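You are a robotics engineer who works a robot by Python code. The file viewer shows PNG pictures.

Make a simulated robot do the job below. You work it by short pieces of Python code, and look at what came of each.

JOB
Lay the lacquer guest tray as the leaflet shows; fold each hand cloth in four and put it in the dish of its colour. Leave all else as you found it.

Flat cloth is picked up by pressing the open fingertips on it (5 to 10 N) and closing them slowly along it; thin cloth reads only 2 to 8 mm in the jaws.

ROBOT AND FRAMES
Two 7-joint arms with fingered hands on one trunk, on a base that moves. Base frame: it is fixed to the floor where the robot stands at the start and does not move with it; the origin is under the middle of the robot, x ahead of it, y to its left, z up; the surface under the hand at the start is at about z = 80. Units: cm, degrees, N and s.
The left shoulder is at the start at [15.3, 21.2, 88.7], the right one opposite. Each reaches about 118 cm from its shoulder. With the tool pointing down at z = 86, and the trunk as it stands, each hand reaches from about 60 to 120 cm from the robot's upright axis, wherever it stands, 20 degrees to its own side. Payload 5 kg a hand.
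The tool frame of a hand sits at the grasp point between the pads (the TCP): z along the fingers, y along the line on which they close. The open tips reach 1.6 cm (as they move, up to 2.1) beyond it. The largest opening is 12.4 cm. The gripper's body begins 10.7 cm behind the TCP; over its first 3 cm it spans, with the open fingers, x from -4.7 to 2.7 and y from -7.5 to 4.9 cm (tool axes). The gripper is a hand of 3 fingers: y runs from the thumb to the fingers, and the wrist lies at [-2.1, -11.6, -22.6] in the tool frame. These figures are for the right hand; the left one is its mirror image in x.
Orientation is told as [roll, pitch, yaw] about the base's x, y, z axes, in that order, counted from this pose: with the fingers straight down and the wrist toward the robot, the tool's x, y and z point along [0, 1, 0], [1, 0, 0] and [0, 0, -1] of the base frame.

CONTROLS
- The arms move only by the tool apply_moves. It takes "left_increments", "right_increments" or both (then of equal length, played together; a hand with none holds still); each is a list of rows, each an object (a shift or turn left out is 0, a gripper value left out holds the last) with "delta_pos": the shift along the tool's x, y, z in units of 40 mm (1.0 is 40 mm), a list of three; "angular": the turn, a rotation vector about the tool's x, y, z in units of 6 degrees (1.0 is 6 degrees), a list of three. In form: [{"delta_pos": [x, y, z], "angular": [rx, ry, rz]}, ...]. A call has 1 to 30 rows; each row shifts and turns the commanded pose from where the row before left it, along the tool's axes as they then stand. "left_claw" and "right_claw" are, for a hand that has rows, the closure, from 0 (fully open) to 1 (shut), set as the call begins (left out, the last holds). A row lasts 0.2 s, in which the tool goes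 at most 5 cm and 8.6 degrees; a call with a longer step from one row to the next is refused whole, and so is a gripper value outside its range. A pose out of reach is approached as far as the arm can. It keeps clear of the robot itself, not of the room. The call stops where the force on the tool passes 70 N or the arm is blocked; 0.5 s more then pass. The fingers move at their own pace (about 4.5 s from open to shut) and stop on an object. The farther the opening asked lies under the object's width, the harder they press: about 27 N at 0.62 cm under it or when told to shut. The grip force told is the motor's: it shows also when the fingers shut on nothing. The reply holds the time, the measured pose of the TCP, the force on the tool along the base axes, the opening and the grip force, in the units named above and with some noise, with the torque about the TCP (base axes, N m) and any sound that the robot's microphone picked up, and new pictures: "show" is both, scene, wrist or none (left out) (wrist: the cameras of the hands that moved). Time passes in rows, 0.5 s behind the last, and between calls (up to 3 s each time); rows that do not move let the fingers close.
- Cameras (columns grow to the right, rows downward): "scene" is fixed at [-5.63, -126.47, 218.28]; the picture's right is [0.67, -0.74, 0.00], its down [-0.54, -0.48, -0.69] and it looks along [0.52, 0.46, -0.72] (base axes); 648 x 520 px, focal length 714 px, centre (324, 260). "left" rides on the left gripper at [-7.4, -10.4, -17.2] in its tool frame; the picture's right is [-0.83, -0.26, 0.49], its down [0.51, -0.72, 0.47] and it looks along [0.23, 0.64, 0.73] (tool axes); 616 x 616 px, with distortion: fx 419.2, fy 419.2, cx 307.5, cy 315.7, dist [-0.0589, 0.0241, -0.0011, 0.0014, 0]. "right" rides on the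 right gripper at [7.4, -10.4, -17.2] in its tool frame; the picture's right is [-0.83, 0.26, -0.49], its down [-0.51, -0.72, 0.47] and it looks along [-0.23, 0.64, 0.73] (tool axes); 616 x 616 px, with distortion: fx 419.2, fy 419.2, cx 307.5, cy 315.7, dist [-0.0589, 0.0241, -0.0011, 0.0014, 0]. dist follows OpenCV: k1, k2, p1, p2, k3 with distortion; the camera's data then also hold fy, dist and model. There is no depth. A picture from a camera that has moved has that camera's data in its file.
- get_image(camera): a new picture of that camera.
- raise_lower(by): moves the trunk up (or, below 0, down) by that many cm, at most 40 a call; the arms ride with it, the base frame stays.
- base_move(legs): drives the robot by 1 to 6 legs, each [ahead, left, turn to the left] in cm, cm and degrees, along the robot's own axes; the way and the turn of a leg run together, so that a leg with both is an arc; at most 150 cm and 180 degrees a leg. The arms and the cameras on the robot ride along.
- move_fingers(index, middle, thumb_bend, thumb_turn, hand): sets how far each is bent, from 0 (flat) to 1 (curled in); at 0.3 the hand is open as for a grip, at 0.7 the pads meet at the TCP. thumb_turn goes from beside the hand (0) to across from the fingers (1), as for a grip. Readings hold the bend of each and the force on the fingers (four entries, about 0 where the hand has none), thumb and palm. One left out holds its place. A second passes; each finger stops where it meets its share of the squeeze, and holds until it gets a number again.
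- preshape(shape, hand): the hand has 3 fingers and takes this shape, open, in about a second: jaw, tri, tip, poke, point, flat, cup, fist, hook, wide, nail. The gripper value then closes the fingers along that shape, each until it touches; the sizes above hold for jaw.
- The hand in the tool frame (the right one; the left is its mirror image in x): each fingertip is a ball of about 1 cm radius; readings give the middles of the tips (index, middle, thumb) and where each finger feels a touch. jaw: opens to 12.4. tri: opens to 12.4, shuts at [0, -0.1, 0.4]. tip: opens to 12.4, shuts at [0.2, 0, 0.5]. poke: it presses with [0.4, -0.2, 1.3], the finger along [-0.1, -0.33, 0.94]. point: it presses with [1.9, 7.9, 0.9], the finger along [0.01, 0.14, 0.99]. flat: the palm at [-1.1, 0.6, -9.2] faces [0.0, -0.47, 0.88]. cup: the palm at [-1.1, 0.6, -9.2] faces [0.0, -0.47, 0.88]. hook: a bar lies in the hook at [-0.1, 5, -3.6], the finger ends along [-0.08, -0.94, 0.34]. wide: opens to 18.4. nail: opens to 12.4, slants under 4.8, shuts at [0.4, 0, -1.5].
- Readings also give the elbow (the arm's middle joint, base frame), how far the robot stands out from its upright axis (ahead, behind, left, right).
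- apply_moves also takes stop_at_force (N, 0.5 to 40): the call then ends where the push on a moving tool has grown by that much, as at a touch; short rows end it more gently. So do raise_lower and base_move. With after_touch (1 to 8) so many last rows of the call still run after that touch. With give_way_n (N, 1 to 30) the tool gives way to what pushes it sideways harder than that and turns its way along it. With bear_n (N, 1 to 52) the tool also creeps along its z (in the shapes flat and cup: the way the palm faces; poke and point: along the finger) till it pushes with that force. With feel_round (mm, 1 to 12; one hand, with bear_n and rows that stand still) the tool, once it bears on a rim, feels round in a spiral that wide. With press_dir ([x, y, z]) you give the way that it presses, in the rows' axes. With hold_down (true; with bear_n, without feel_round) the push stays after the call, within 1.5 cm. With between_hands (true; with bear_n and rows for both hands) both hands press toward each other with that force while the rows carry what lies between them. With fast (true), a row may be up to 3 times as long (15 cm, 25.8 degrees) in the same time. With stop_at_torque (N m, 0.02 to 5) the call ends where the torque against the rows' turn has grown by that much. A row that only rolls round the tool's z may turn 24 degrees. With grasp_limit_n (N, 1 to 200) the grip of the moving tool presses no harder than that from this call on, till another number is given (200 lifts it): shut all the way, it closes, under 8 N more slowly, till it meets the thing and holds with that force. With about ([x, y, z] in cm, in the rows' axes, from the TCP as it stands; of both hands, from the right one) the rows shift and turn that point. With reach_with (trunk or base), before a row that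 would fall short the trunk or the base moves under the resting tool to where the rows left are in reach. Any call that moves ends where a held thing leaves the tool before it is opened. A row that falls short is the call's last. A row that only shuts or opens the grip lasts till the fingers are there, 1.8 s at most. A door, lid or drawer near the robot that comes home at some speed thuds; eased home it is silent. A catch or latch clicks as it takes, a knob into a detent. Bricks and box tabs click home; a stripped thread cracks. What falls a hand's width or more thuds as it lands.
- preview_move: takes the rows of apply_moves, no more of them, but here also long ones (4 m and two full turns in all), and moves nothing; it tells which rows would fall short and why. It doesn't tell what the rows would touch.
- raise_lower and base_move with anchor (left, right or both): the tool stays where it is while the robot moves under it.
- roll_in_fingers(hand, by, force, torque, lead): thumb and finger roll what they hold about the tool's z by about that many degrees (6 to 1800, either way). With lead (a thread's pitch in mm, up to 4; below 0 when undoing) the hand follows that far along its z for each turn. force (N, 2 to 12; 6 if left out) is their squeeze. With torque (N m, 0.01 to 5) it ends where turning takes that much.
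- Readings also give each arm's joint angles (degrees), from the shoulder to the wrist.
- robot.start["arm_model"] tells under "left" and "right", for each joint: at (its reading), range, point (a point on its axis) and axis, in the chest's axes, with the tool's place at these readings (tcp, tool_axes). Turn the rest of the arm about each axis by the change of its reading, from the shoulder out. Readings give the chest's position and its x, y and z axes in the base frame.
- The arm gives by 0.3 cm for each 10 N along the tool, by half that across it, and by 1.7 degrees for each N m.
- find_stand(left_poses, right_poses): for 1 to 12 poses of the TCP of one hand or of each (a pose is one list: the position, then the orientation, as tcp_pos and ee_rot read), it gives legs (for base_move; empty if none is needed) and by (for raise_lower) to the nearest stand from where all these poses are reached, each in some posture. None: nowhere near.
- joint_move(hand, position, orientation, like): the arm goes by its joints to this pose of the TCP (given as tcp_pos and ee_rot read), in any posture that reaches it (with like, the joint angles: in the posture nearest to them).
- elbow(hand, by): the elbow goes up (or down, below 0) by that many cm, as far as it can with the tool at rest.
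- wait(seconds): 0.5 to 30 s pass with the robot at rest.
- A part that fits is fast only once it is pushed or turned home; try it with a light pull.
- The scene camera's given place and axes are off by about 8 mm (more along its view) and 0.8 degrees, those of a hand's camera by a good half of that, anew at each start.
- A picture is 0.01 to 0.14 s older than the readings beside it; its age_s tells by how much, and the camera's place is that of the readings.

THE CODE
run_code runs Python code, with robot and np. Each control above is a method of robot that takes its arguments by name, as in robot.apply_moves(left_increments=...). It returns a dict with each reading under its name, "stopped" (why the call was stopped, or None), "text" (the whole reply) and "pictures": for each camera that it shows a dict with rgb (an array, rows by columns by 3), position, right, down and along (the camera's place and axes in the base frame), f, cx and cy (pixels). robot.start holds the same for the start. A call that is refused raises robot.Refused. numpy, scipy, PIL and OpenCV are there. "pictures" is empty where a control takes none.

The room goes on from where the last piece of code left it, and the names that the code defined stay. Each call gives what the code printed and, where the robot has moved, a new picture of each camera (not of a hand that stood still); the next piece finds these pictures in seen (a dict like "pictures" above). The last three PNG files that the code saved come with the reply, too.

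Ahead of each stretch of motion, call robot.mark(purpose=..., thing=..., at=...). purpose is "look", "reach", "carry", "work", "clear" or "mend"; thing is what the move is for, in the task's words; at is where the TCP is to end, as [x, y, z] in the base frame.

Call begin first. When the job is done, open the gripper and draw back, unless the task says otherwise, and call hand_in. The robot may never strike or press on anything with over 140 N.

Request:
begin()

```text
The code runs in /workdir/runs/start0.
time: 0.0
left_tcp_pos: [82.71, 7.42, 101.69]
left_ee_rot: [0.0, 0.2, 0.4]
left_contact_force: [0.0, 0.0, 0.0]
left_wrist_torque: [0.0, 0.0, 0.0]
left_width: 12.39
left_grasp_force: 0.1
left_shape: jaw
left_bend: [0.3, 0.3, 0.3, 0.97]
left_finger forces: [0.1, 0.0, 0.1, 0.0, 0.0, 0.0]
left_fingertips: [[-0.95, 7.1, 0.44], [1.58, 7.15, 0.51], [0.06, -7.25, 0.2]]
left_joint angles: [154.3, 33.4, -70.4, 95.4, 75.3, -100.5, 58.4]
left_elbow: [54.58, 44.69, 103.0]
right_tcp_pos: [62.47, -60.02, 104.56]
right_ee_rot: [-0.2, 0.0, -0.3]
right_contact_force: [0.0, 0.0, 0.0]
right_wrist_torque: [0.0, 0.0, 0.0]
right_width: 12.37
right_grasp_force: 0.1
right_shape: jaw
right_bend: [0.3, 0.3, 0.3, 0.97]
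right_finger forces: [0.1, 0.1, 0.1, 0.0, 0.1, 0.0]
right_fingertips: [[0.86, 7.1, 0.34], [-1.6, 7.23, 0.51], [-0.06, -7.15, 0.14]]
right_joint angles: [51.4, 99.6, 35.2, 96.9, 98.2, -92.4, 12.5]
right_elbow: [17.29, -67.99, 98.9]
trunk travel left (down, up): [-8.9, 47.5]
robot x, y, heading: [0.09, -0.2, 0.2]
stands out: [92.0, 30.0, 54.0, 76.0]
chest position: [13.9, -0.0, 90.09]
chest axes: [[0.6962, 0.0001, -0.7178], [-0.0001, 1.0, 0.0], [0.7178, 0.0001, 0.6962]]
at 0 s; pictures: scene, right, left
```

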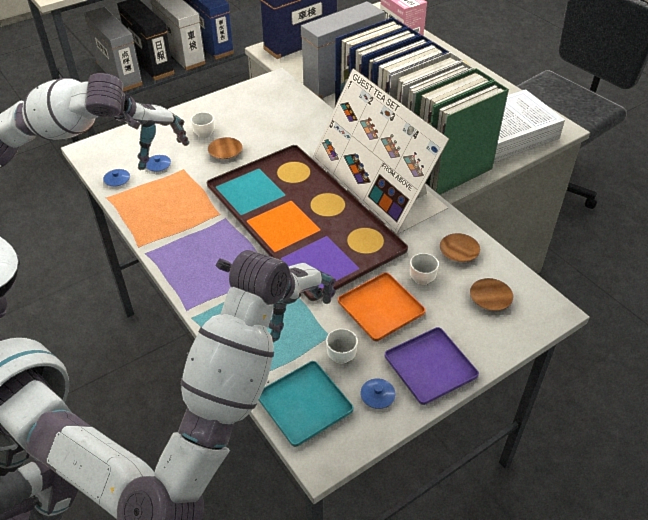

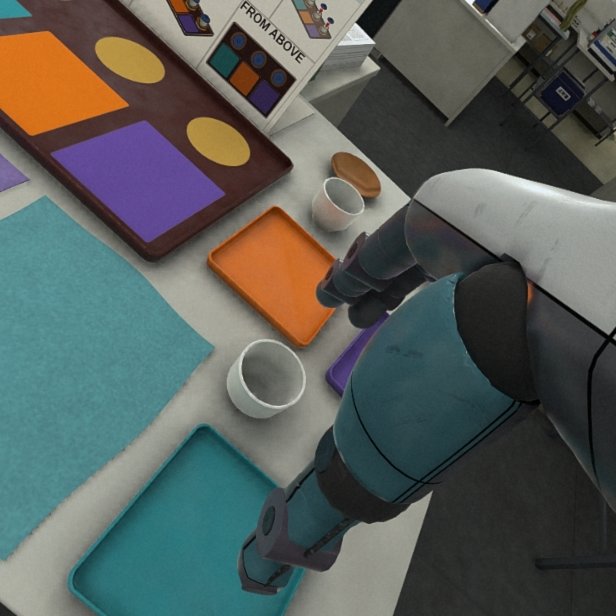

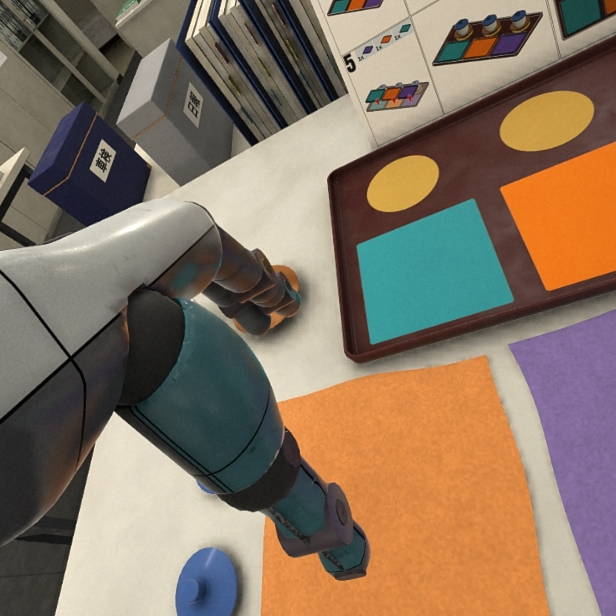

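```python
from PIL import Image
import cv2
st=robot.start
print(st.keys())
for k,v in st['pictures'].items():
    print(k,{a:(b if a!='rgb' else b.shape) for a,b in v.items()})
print(st['arm_model'])
P=st['pictures']
def crop(p,box,s,name):
    im=Image.fromarray(p['rgb']).crop(box); im=im.resize((int(im.width*s),int(im.height*s)),Image.LANCZOS); im.save(name)
crop(P['scene'],(300,55,460,235),6,'a.png')
crop(P['left'],(300,0,616,160),4,'b.png')
crop(P['right'],(140,0,400,150),4,'c.png')
```

```text
dict_keys(['stopped', 'text', 'time', 'left_tcp_pos', 'left_ee_rot', 'left_contact_force', 'left_wrist_torque', 'left_width', 'left_grasp_force', 'left_shape', 'left_bend', 'left_finger forces', 'left_fingertips', 'left_joint angles', 'left_elbow', 'right_tcp_pos', 'right_ee_rot', 'right_contact_force', 'right_wrist_torque', 'right_width', 'right_grasp_force', 'right_shape', 'right_bend', 'right_finger forces', 'right_fingertips', 'right_joint angles', 'right_elbow', 'trunk travel left (down, up)', 'robot x, y, heading', 'stands out', 'chest position', 'chest axes', 'pictures', 'arm_model'])
scene {'position': array([  -5.63, -126.47,  218.28]), 'right': array([ 0.6683, -0.7439,  0.    ]), 'down': array([-0.5363, -0.4817, -0.693 ]), 'along': array([ 0.5156,  0.4631, -0.7209]), 'f': 714.3, 'cx': 324.0, 'cy': 260.0, 'age_s': 0.118, 'rgb': (520, 648, 3)}
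right {'position': array([ 52.06, -52.58, 121.76]), 'right': array([ 0.2568, -0.8298,  0.4955]), 'down': array([-0.7243, -0.5047, -0.4697]), 'along': array([ 0.6399, -0.2383, -0.7306]), 'f': 419.2, 'cx': 307.5, 'cy': 315.7, 'fy': 419.2, 'dist': array([-0.0589,  0.0241, -0.0011,  0.0014,  0.    ]), 'model': 'radial', 'age_s': 0.112, 'rgb': (616, 616, 3)}
left {'position': array([7.2430e+01, 1.0000e-02, 1.1883e+02]), 'right': array([-0.2574, -0.8325, -0.4906]), 'down': array([-0.726 ,  0.5017, -0.4704]), 'along': array([ 0.6377,  0.2351, -0.7334]), 'f': 419.2, 'cx': 307.5, 'cy': 315.7, 'fy': 419.2, 'dist': array([-0.0589,  0.0241, -0.0011,  0.0014,  0.    ]), 'model': 'radial', 'age_s': 0.118, 'rgb': (616, 616, 3)}
{'left': {'at': [154.34, 33.37, -70.38, 95.39, 75.32, -100.51, 58.37], 'range': [[-66.0, 170.0], [-23.0, 147.0], [-147.0, 147.0], [2.0, 144.0], [-164.0, 164.0], [-115.0, 115.0], [-172.0, 172.0]], 'point': [[2.0, 12.79, 0.0], [2.0, 21.17, 0.0], [7.19, 29.07, 10.8], [19.02, 44.66, 38.21], [18.71, 34.57, 48.73], [15.35, 9.5, 64.91], [20.8, 9.52, 64.21]], 'axis': [[0.0, -1.0, 0.0], [-0.9014, 0.0, 0.433], [-0.3616, -0.55, -0.7528], [0.929, -0.2804, -0.2415], [0.1118, 0.8348, -0.539], [-0.1058, -0.5293, -0.8418], [-0.9919, -0.0036, 0.1269]], 'slides': [False, False, False, False, False, False, False], 'tcp': [39.58, 7.43, 57.46], 'tool_axes': [[-0.0043, 1.0, -0.0053], [0.6983, 0.0068, 0.7158], [0.7158, -0.0006, -0.6983]]}, 'right': {'at': [51.35, 99.59, 35.22, 96.9, 98.19, -92.38, 12.5], 'range': [[-66.0, 170.0], [-23.0, 147.0], [-147.0, 147.0], [2.0, 144.0], [-164.0, 164.0], [-115.0, 115.0], [-172.0, 172.0]], 'point': [[2.0, -12.8, 0.0], [2.0, -21.17, 0.0], [0.13, -35.33, 1.49], [-3.99, -68.0, 8.55], [-3.28, -68.45, 23.1], [-0.84, -62.03, 52.33], [4.62, -62.06, 51.65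]], 'axis': [[0.0, -1.0, 0.0], [-0.6245, 0.0, -0.781], [-0.1302, -0.986, 0.1041], [-0.9893, 0.1362, 0.0526], [0.0812, 0.2139, 0.9735], [0.0209, -0.9768, 0.2129], [0.9922, -0.0059, -0.1243]], 'slides': [False, False, False, False, False, False, False], 'tcp': [23.42, -60.03, 44.94], 'tool_axes': [[0.0061, 1.0, 0.0018], [0.6964, -0.0056, 0.7177], [0.7177, -0.0031, -0.6964]]}}
at 0 s; pictures: a.png, b.png, c.png
```

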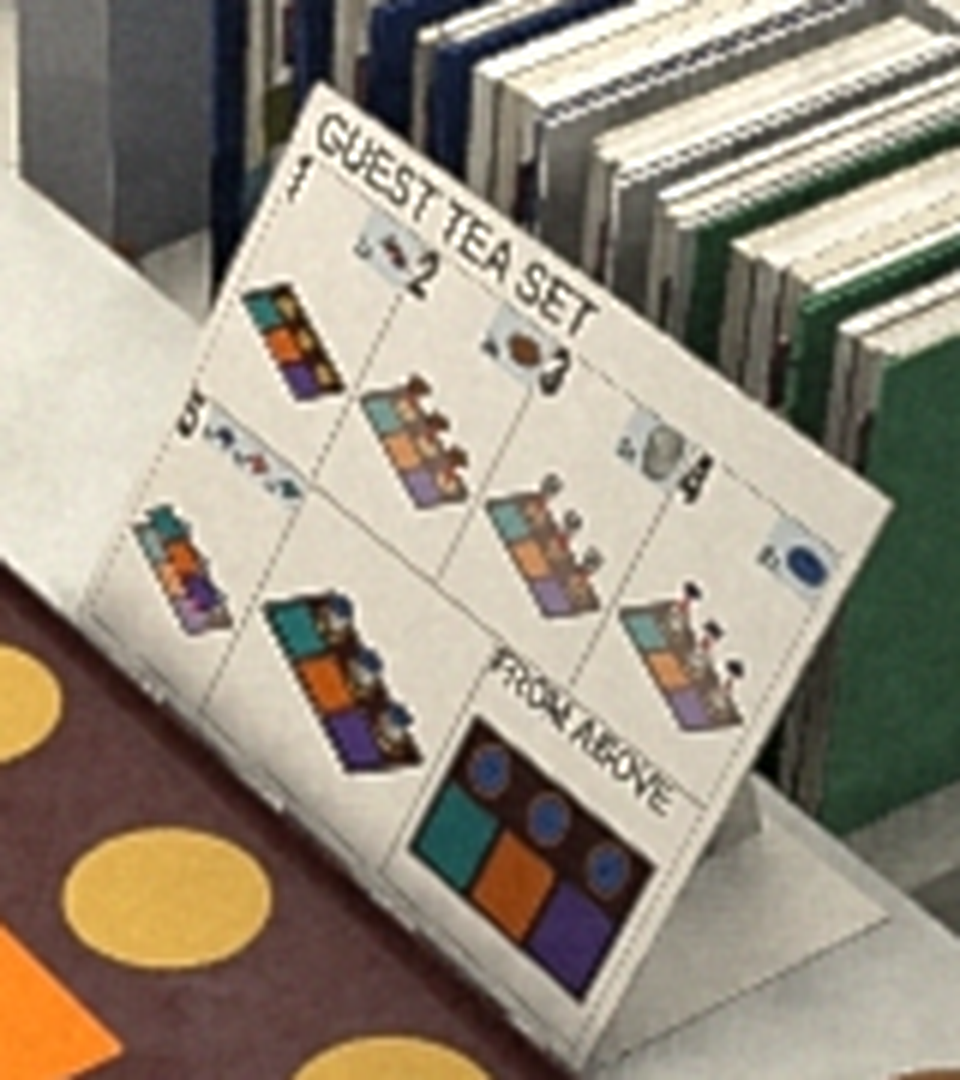

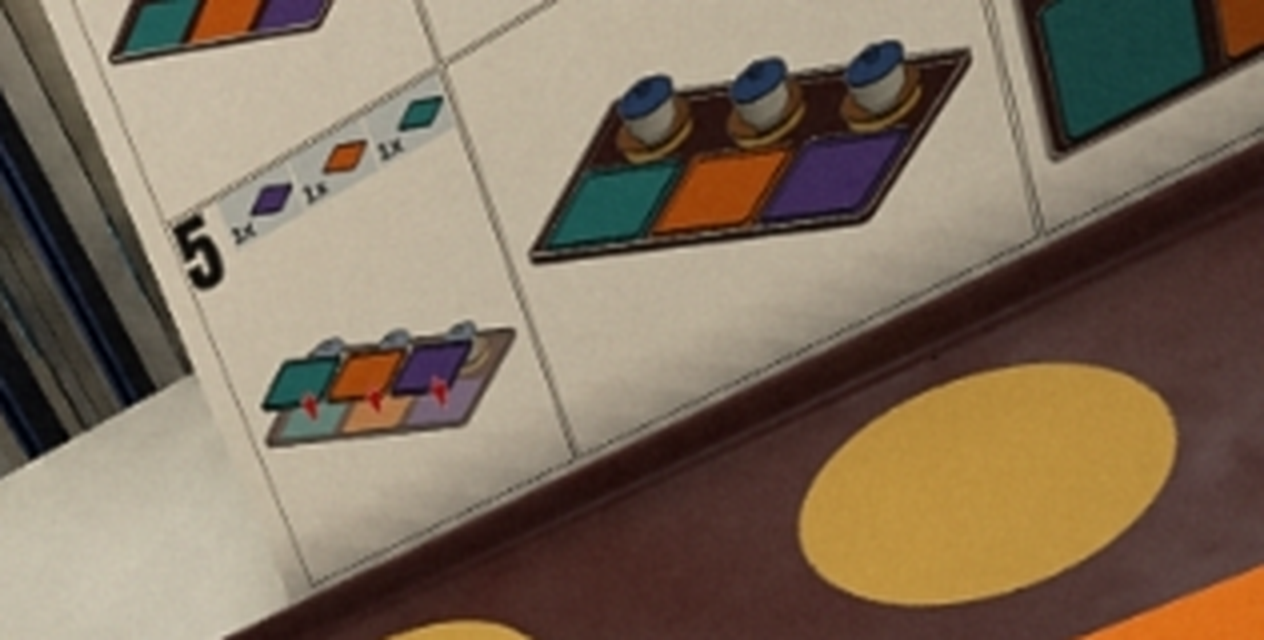

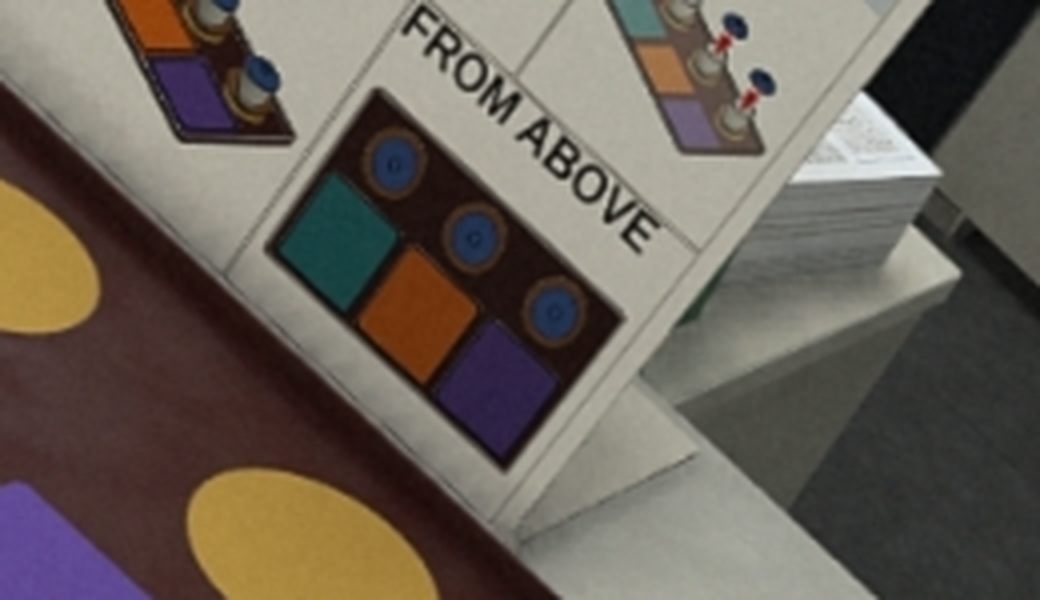

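```python
from scipy.spatial.transform import Rotation as Rot
from PIL import ImageDraw
def proj(p,X):
    X=np.atleast_2d(np.array(X,float))-p['position']
    x=X@p['right']/(X@p['along']); y=X@p['down']/(X@p['along'])
    if 'dist' in p:
        k1,k2,p1,p2,k3=p['dist']; r2=x*x+y*y; q=1+k1*r2+k2*r2*r2
        x,y=x*q+2*p1*x*y+p2*(r2+2*x*x), y*q+p1*(r2+2*y*y)+2*p2*x*y
    u=np.stack([x*p['f']+p['cx'],y*p.get('fy',p['f'])+p['cy']],-1)
    u[(X@p['along'])<=0.5]=-1e4
    return u
def ray(p,uv):
    uv=np.atleast_2d(np.array(uv,float))
    K=np.array([[p['f'],0,p['cx']],[0,p.get('fy',p['f']),p['cy']],[0,0,1]])
    n=cv2.undistortPoints(uv.reshape(-1,1,2),K,np.array(p['dist'],float) if 'dist' in p else None).reshape(-1,2)
    d=n[:,:1]*p['right']+n[:,1:]*p['down']+p['along']
    return d/np.linalg.norm(d,axis=1,keepdims=True)
def onz(p,uv,z):
    d=ray(p,uv); t=(z-p['position'][2])/d[:,2]
    return p['position']+d*t[:,None]
def tri(obs):
    A=np.zeros((3,3));b=np.zeros(3)
    for p,uv in obs:
        d=ray(p,uv)[0]; M=np.eye(3)-np.outer(d,d); A+=M;b+=M@p['position']
    X=np.linalg.solve(A,b)
    return X,[np.linalg.norm(np.cross(X-p['position'],ray(p,uv)[0])) for p,uv in obs]
def top(p,z,xr,yr,s,name=None,grid=5):
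    # picture: up = +x, left = +y
    xs=np.arange(xr[1],xr[0],-1/s); ys=np.arange(yr[1],yr[0],-1/s)
    XX,YY=np.meshgrid(xs,ys,indexing='ij')
    u=proj(p,np.stack([XX.ravel(),YY.ravel(),np.full(XX.size,z)],-1)).reshape(len(xs),len(ys),2).astype(np.float32)
    im=cv2.remap(p['rgb'],u[...,0],u[...,1],cv2.INTER_CUBIC)
    if name:
        I=Image.fromarray(im); d=ImageDraw.Draw(I,'RGBA')
        if grid:
            for x in np.arange(np.ceil(xr[0]/grid)*grid,xr[1],grid):
                d.line([(0,(xr[1]-x)*s),(I.width,(xr[1]-x)*s)],fill=(0,0,0,60)); d.text((2,(xr[1]-x)*s),'%g'%x,fill=(255,0,0,255))
            for y in np.arange(np.ceil(yr[0]/grid)*grid,yr[1],grid):
                d.line([((yr[1]-y)*s,0),((yr[1]-y)*s,I.height)],fill=(0,0,0,60)); d.text(((yr[1]-y)*s+2,2),'%g'%y,fill=(255,0,0,255))
        I.save(name)
    return im
top(P['scene'],80,(45,135),(-100,45),9,'a.png')
top(P['left'],80,(45,135),(-100,45),9,'b.png')
top(P['right'],80,(45,135),(-100,45),9,'c.png')
```

```text
at 0 s; pictures: a.png, b.png, c.png
```

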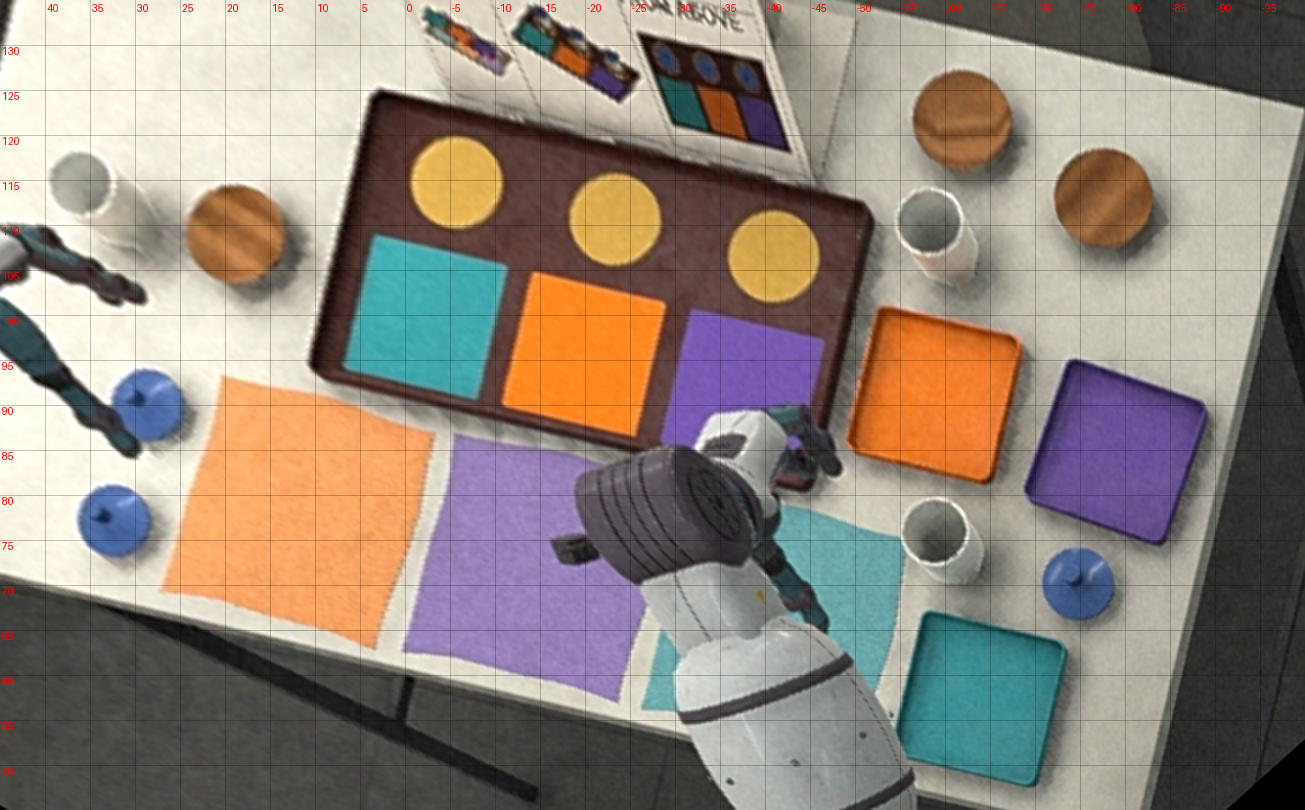

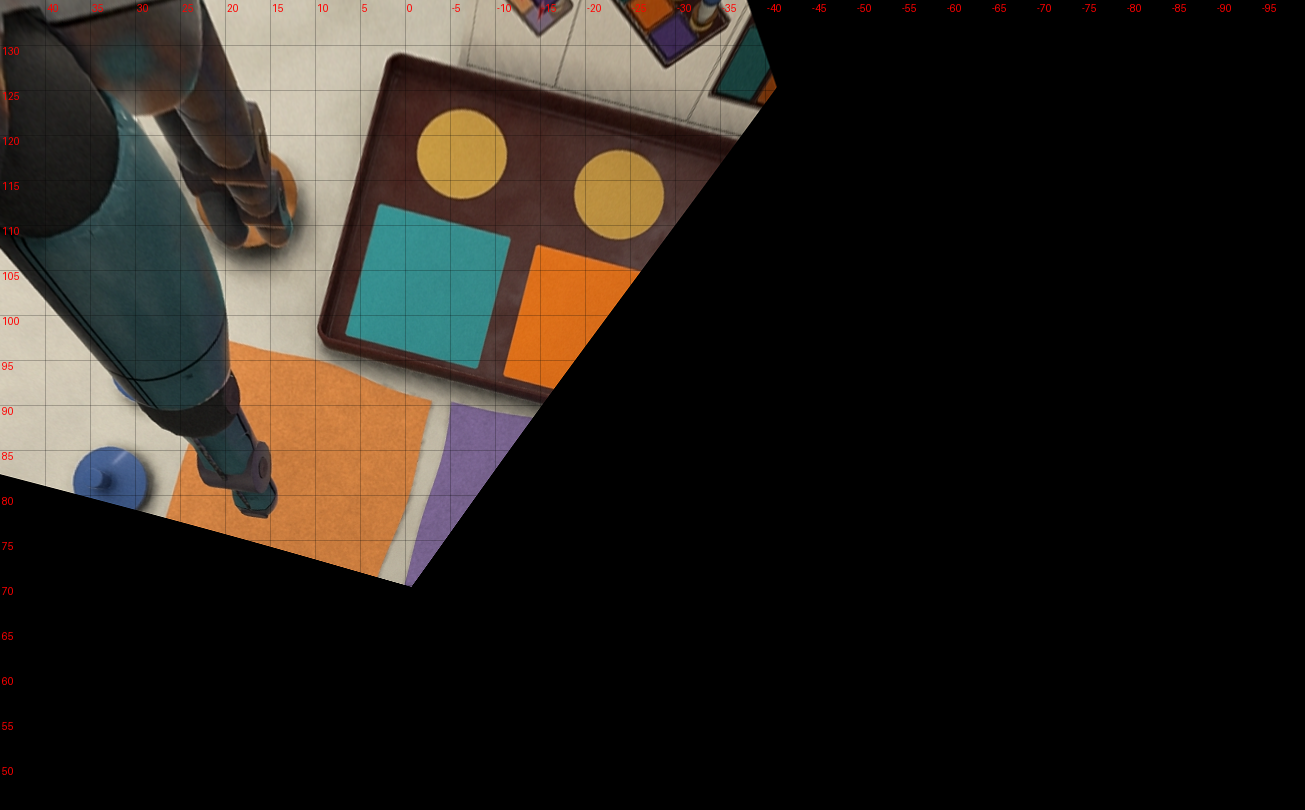

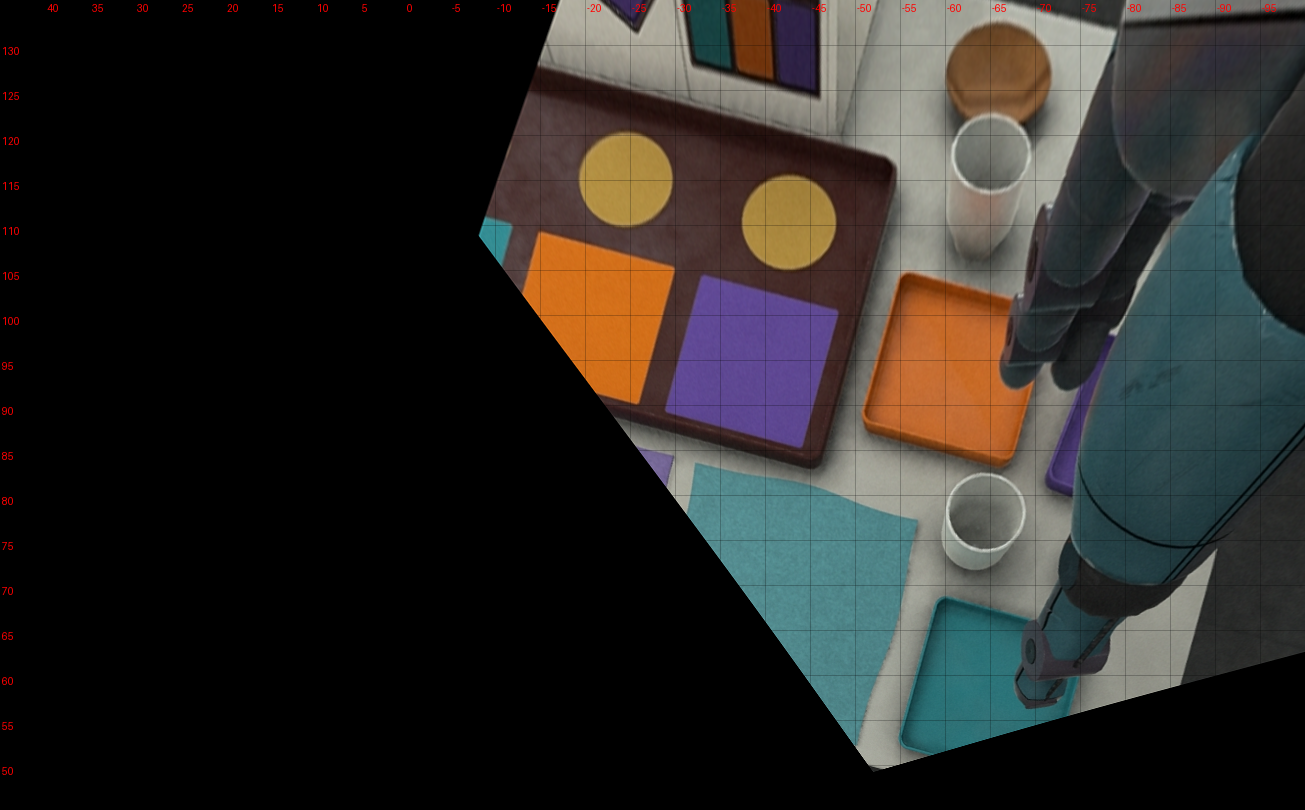

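```python
def avg(cam,n=8):
    ps=[robot.get_image(camera=cam) for _ in range(n)]
    ps=[(q['pictures'][cam] if 'pictures' in q else q) for q in ps]
    p=dict(ps[-1]); p['rgb']=np.clip(np.mean([q['rgb'].astype(float) for q in ps],0)+.5,0,255).astype(np.uint8)
    for k in ('position','right','down','along'): p[k]=np.mean([q[k] for q in ps],0)
    return p
r=robot.get_image(camera='scene'); print(r.keys(), r.get('text'))
S0=avg('scene');L0=avg('left');R0=avg('right')
crop(S0,(320,220,530,430),5,'a.png')
crop(S0,(90,100,260,200),7,'b.png')
crop(R0,(190,130,420,430),4,'c.png')
```

```text
dict_keys(['stopped', 'text', 'taken', 'pictures']) taken
at 0 s; pictures: a.png, b.png, c.png
```

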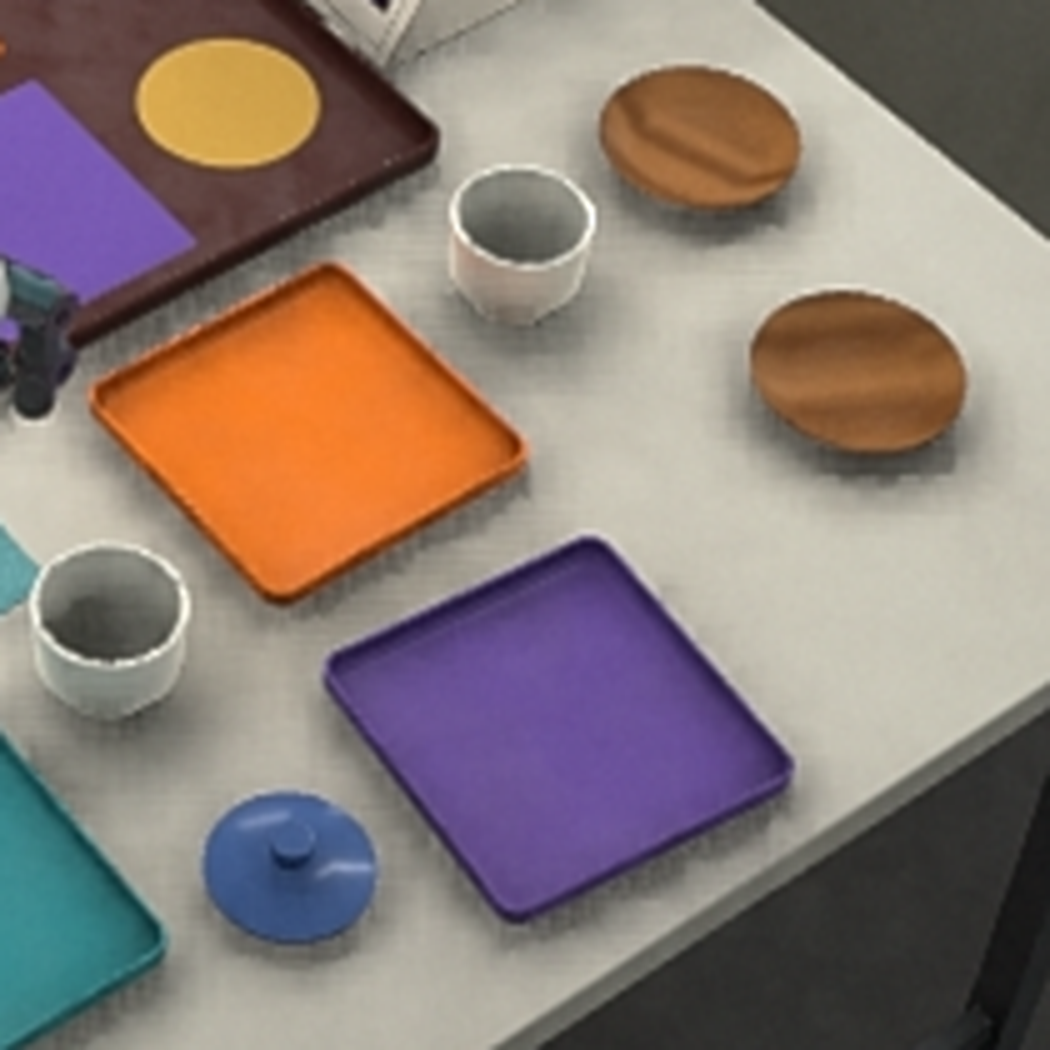

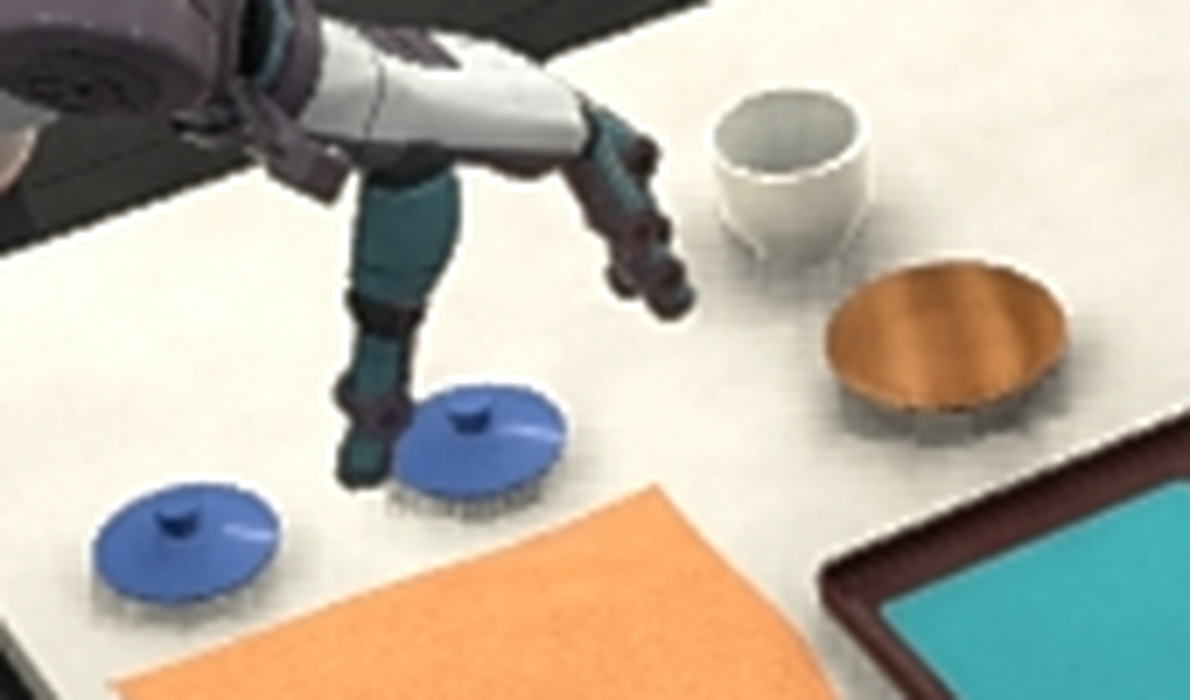

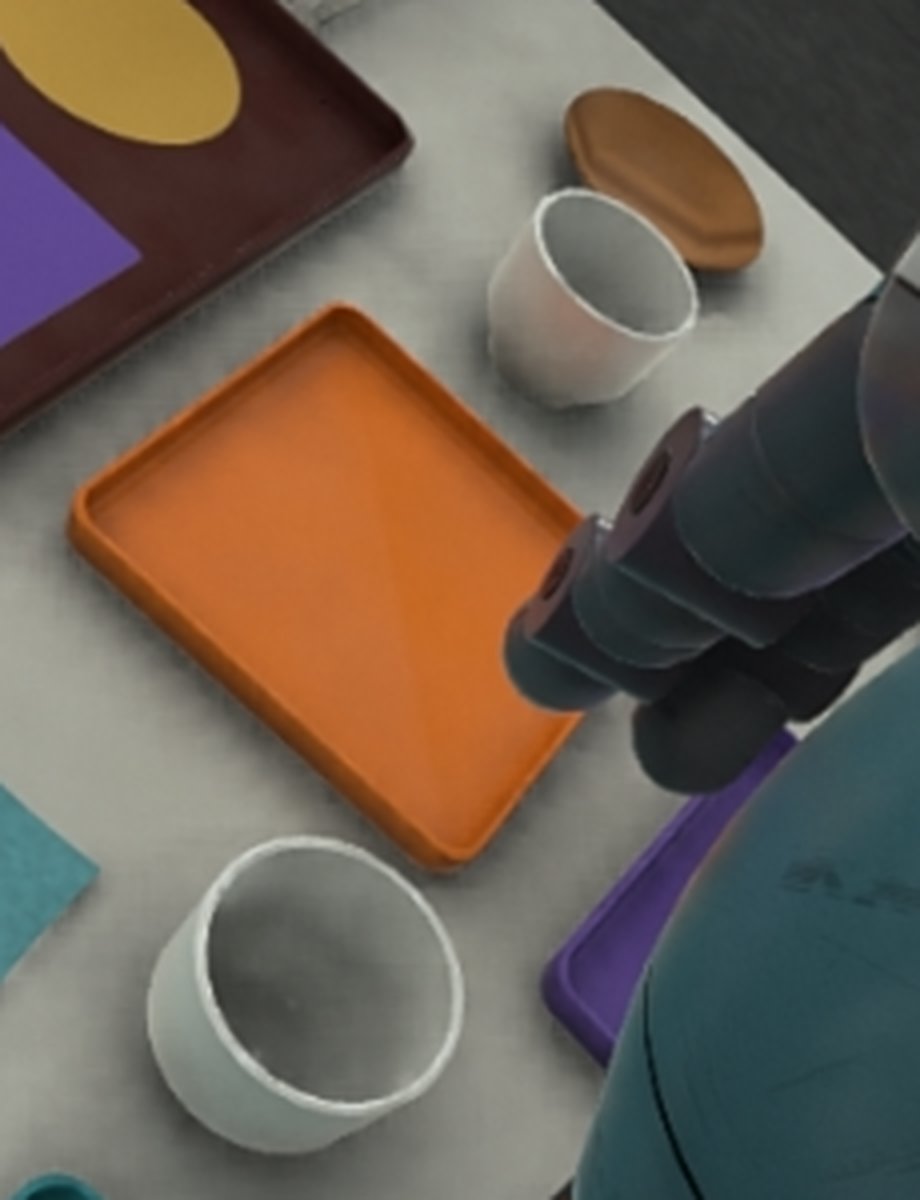

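```python
from scipy.optimize import least_squares
from scipy import ndimage as ndi
def samp(p,X):
    u=proj(p,X); im=p['rgb'].astype(float)
    return np.stack([ndi.map_coordinates(im[...,c],[u[:,1],u[:,0]],order=1,mode='constant',cval=np.nan) for c in range(3)],-1)
def edge(p,X0,n,w=1.0,N=61):
    # strongest colour change along X0+t*n
    t=np.linspace(-w,w,N); c=samp(p,X0+t[:,None]*n)
    if np.isnan(c).any(): return None
    g=np.linalg.norm(ndi.gaussian_filter1d(c,2.5,axis=0,order=1,mode='nearest'),axis=1)
    i=np.argmax(g)
    if i<2 or i>N-3: return None
    lo=i;hi=i
    while lo>0 and g[lo-1]>0.6*g[i]: lo-=1
    while hi<N-1 and g[hi+1]>0.6*g[i]: hi+=1
    ww=g[lo:hi+1]-0.6*g[i]
    return X0+(t[lo:hi+1]@ww/ww.sum())*n
def circ(p,c,r,z,w=0.9,angs=None,it=2):
    c=np.array(c[:2],float)
    for _ in range(it):
        pts=[]
        for a in np.radians(np.arange(0,360,5) if angs is None else angs):
            n=np.array([np.cos(a),np.sin(a),0]); e=edge(p,np.array([c[0],c[1],z])+r*n,n,w)
            if e is not None: pts.append(e[:2])
        pts=np.array(pts)
        s=least_squares(lambda q:np.linalg.norm(pts-q[:2],axis=1)-q[2],[c[0],c[1],r],loss='cauchy',f_scale=0.06)
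        c=s.x[:2];r=s.x[2]
    return np.array([c[0],c[1],z]),r,np.median(np.abs(s.fun)),pts
def line(p,A,B,z,w=0.8,rng=(0.1,0.9)):
    A=np.array([A[0],A[1],z],float);B=np.array([B[0],B[1],z],float); d=(B-A)/np.linalg.norm(B-A); n=np.array([-d[1],d[0],0])
    pts=[edge(p,A+(B-A)*s,n,w) for s in np.linspace(*rng,30)]; pts=np.array([q for q in pts if q is not None])
    a=(pts-A)@d;b=(pts-A)@n
    s=least_squares(lambda q:q[0]+q[1]*a-b,[np.median(b),0],loss='cauchy',f_scale=0.05)
    return A+s.x[0]*n, d+s.x[1]*n
def inter(l1,l2):
    t=np.linalg.solve(np.array([l1[1][:2],-l2[1][:2]]).T,(l2[0]-l1[0])[:2]); return l1[0]+t[0]*l1[1]
def corner(p,C,A,B,z=80,w=0.8,L=7):
    C=np.array(C,float);A=np.array(A,float);B=np.array(B,float)
    A=C+(A-C)/np.linalg.norm(A-C)*L;B=C+(B-C)/np.linalg.norm(B-C)*L
    return inter(line(p,C,A,z,w),line(p,C,B,z,w))
def px(u,v): return (135-v/9,45-u/9)
obs={} # name -> cam -> pixel
cams={'S':S0,'L':L0,'R':R0}
def add(name,cam,X): obs.setdefault(name,{})[cam]=proj(cams[cam],X)[0]; print(name,cam,np.round(X,2))
for nm,cam,u in [('c1','S',(457,182)),('c2','S',(615,219)),('c3','S',(774,256)),('c1','L',(462,153)),('c2','L',(619,194)),('c2','R',(626,179)),('c3','R',(789,222))]:
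    c,r,e,_=circ(cams[cam],px(*u),5.05,80); add(nm,cam,c); print('   r',r,e)
sq={('t','S'):[(374,235),(508,266),(477,399),(344,368)],('o','S'):[(533,271),(666,303),(635,436),(502,404)],('p','S'):[(691,309),(824,340),(793,473),(660,441)],
    ('t','L'):[(380,204),(511,238),(477,368),(345,334)],('o','L'):[(537,245),(668,279),(634,409),(503,375)],
    ('o','R'):[(539,232),(675,267),(638,404),(503,369)],('p','R'):[(702,275),(838,311),(802,447),(665,411)]}
use={('t','S'):[0,1,2,3],('o','S'):[0,1,2,3],('p','S'):[0,1],('t','L'):[0,1,2,3],('o','L'):[0,3],('o','R'):[0,1,2],('p','R'):[0,1,2,3]}
for k,v in sq.items():
    for i in use[k]:
        add(k[0]+str(i),k[1],corner(cams[k[1]],px(*v[i]),px(*v[(i+1)%4]),px(*v[i-1]),L=5))
for nm,cam,C,A,B in [('oc1','S',(435,433),(400,420),(425,480)),('oc1','L',(432,401),(400,390),(422,450)),('pc0','S',(455,435),(500,441),(447,480)),('pc0','L',(451,402),(500,412),(447,450)),('tc1','S',(904,539),(860,530),(901,580)),('tc1','R',(918,520),(875,511),(911,565))]:
    add(nm,cam,corner(cams[cam],px(*C),px(*A),px(*B),L=3,w=0.6))
```

```text
c1 S [114.75  -5.7   80.  ]
   r 5.057138957255493 0.029996696818732183
c2 S [110.68 -23.29  80.  ]
   r 5.045281820766287 0.027009488418324956
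c3 S [106.56 -40.92  80.  ]
   r 5.042833023057823 0.028802250478654035
c1 L [117.93  -6.28  80.  ]
   r 4.973128435789921 0.01748648052368118
c2 L [113.41 -23.73  80.  ]
   r 4.96329311038656 0.014580140689560483
c2 R [115.12 -24.49  80.  ]
   r 5.194182696934938 0.0169518319309927
c3 R [110.33 -42.62  80.  ]
   r 5.226131487281518 0.013328894956575965
t0 S [109.05   3.51  80.  ]
t1 S [105.56 -11.42  80.  ]
t2 S [90.58 -7.95 80.  ]
t3 S [94.08  7.   80.  ]
o0 S [104.93 -14.1   80.  ]
o1 S [101.44 -29.03  80.  ]
o2 S [ 86.51 -25.54  80.  ]
o3 S [ 89.96 -10.62  80.  ]
p0 S [100.8  -31.77  80.  ]
p1 S [ 97.29 -46.66  80.  ]
t0 L [112.44   2.95  80.  ]
t1 L [108.64 -11.75  80.  ]
t2 L [94.03 -7.99 80.  ]
t3 L [97.83  6.74 80.  ]
o0 L [107.91 -14.54  80.  ]
o3 L [ 93.29 -10.81  80.  ]
o0 R [109.38 -14.82  80.  ]
o1 R [105.34 -30.03  80.  ]
o2 R [ 90.07 -25.89  80.  ]
p0 R [104.58 -32.9   80.  ]
p1 R [100.53 -48.2   80.  ]
p2 R [ 85.2  -44.04  80.  ]
p3 R [ 89.29 -28.75  80.  ]
oc1 S [86.92 -3.39 80.  ]
oc1 L [90.53 -2.96 80.  ]
pc0 S [86.92 -5.45 80.  ]
pc0 L [90.42 -5.07 80.  ]
tc1 S [ 75.19 -55.83  80.  ]
tc1 R [ 77.24 -57.09  80.  ]
at 0 s; pictures: none, as the robot has not moved
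```

```python
def pert(p,q):
    # q: shift in camera axes (cm), rotation in camera axes (deg)
    B=np.stack([p['right'],p['down'],p['along']],1)
    u,_,vt=np.linalg.svd(B);B=u@vt
    o=dict(p); o['position']=p['position']+B@q[:3]
    B2=B@Rot.from_rotvec(np.radians(q[3:6])).as_matrix()
    o['right'],o['down'],o['along']=B2.T
    return o
names=list(obs)
def res(x):
    cs={k:pert(cams[k],x[6*i:6*i+6]) for i,k in enumerate('SLR')}
    zt,zb=x[18:20]; r=[]
    for j,nm in enumerate(names):
        cl=nm in('oc1','pc0','tc1')
        X=[x[20+2*j],x[21+2*j],zb if cl else zt]
        for k,u in obs[nm].items(): r+=list((proj(cs[k],X)[0]-u)/(0.6 if cl else 0.25))
    r+=list(x[:6]/np.array([.6,.6,1.2,.6,.6,.6]))+list(x[6:12]/np.array([.4,.4,.5,.4,.4,.4]))+list(x[12:18]/np.array([.4,.4,.5,.4,.4,.4]))
    r+=[(zb-80)/1.5,(zt-zb-0.4)/0.4]
    return np.array(r)
x0=np.concatenate([np.zeros(18),[80.5,80]]+[onz(cams[list(obs[n])[0]],obs[n][list(obs[n])[0]],80)[0,:2] for n in names])
s=least_squares(res,x0); np.set_printoptions(precision=2,suppress=True,linewidth=150)
print(s.cost,s.x[:18].reshape(3,6),s.x[18:20])
cov=np.linalg.inv(s.jac.T@s.jac); print(np.sqrt(np.diag(cov))[:24])
for j,n in enumerate(names): print(n,s.x[20+2*j:22+2*j])
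Q={k:s.x[6*i:6*i+6].copy() for i,k in enumerate(['scene','left','right'])}
print(s.fun)
```

```text
13.219873452146748 [[ 0.07 -0.3  -0.74  0.23  0.71  1.12]
 [-0.08 -0.06 -0.92  0.34  0.02 -0.02]
 [-0.33  0.06  0.96  0.25 -0.34 -0.19]] [80.24 79.88]
[0.51 0.49 1.02 0.16 0.17 0.22 0.36 0.33 0.39 0.24 0.3  0.23 0.31 0.31 0.35 0.24 0.22 0.19 0.46 0.47 0.59 0.43 0.55 0.38]
c1 [118.44  -6.79]
c2 [113.81 -24.58]
c3 [109.17 -42.31]
t0 [112.84   2.63]
t1 [108.95 -12.34]
t2 [94.02 -8.44]
t3 [97.91  6.52]
o0 [108.19 -15.17]
o1 [104.31 -30.08]
o2 [ 89.4  -26.15]
o3 [ 93.26 -11.3 ]
p0 [103.57 -32.88]
p1 [ 99.67 -47.83]
p2 [ 84.74 -43.88]
p3 [ 88.66 -28.94]
oc1 [90.64 -3.36]
pc0 [90.53 -5.52]
tc1 [ 77.28 -56.64]
[ 0.26 -0.31  0.1   0.2   0.68  0.23  0.08  0.01 -0.32 -0.2   0.62  0.03 -0.39  0.1  -0.15  0.58 -0.17 -0.17 -0.74 -0.16  0.05 -0.36 -0.24 -0.93
  0.2  -0.01  0.5   0.13 -0.07  0.18  0.22  0.91 -0.16 -0.05 -0.04 -0.13 -0.58 -0.21  0.27  0.03 -0.86 -0.84  0.27  0.29  0.87  0.43 -0.12  0.3
 -0.21  0.18  0.13 -0.13 -0.2  -0.36  0.1   0.15  0.   -0.   -0.   -0.   -0.53 -0.36  0.11 -0.16 -0.5  -0.03  0.04 -0.18  0.71  1.1  -0.39 -0.32
  0.11 -0.5  -0.61  0.39  1.18  1.87 -0.2  -0.15 -1.84  0.84  0.06 -0.06 -0.83  0.15  1.92  0.63 -0.84 -0.48 -0.08 -0.1 ]
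at 0 s; pictures: none, as the robot has not moved
```

```python
B0=np.array([[0,1,0],[1,0,0],[0,0,-1.]]).T
def Rm(rpy): return Rot.from_euler('xyz',rpy,degrees=True).as_matrix()@B0
def rpy(R): return Rot.from_matrix(R@B0.T).as_euler('xyz',degrees=True)
def tips(r,h): return np.array(r[h+'_tcp_pos'])+np.array(r[h+'_fingertips'])@Rm(r[h+'_ee_rot']).T
def ov(p,balls,box,s,name,curves=()):
    im=Image.fromarray(p['rgb']).crop(box); im=im.resize((int(im.width*s),int(im.height*s)),Image.LANCZOS); d=ImageDraw.Draw(im)
    f=lambda u:((u[0]+.5-box[0])*s,(u[1]+.5-box[1])*s)
    for X,rad,col in balls:
        u=f(proj(p,X)[0]); rr=rad*p['f']/((np.array(X)-p['position'])@p['along'])*s
        d.ellipse([u[0]-rr,u[1]-rr,u[0]+rr,u[1]+rr],outline=col)
    for C,col in curves:
        d.line([f(u) for u in proj(p,C)],fill=col)
    if name: im.save(name)
    return im
def side(ims,name):
    W=sum(i.width for i in ims);H=max(i.height for i in ims);o=Image.new('RGB',(W,H));x=0
    for i in ims:o.paste(i,(x,0));x+=i.width
    o.save(name)
side([ov(L0,[(X,1,'red') for X in tips(st,'left')],(200,240,400,616),2.5,None),ov(R0,[(X,1,'red') for X in tips(st,'right')],(216,240,416,616),2.5,None)],'a.png')
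Sc=pert(S0,Q['scene'])
side([ov(Sc,[(X,1,'red') for X in tips(st,'left')],(120,100,210,190),6,None),ov(Sc,[(X,1,'red') for X in tips(st,'right')],(255,260,345,350),6,None)],'b.png')
_=top(Sc,79.9,(40,140),(-105,50),9,'c.png')
```

```text
at 0 s; pictures: a.png, b.png, c.png
```

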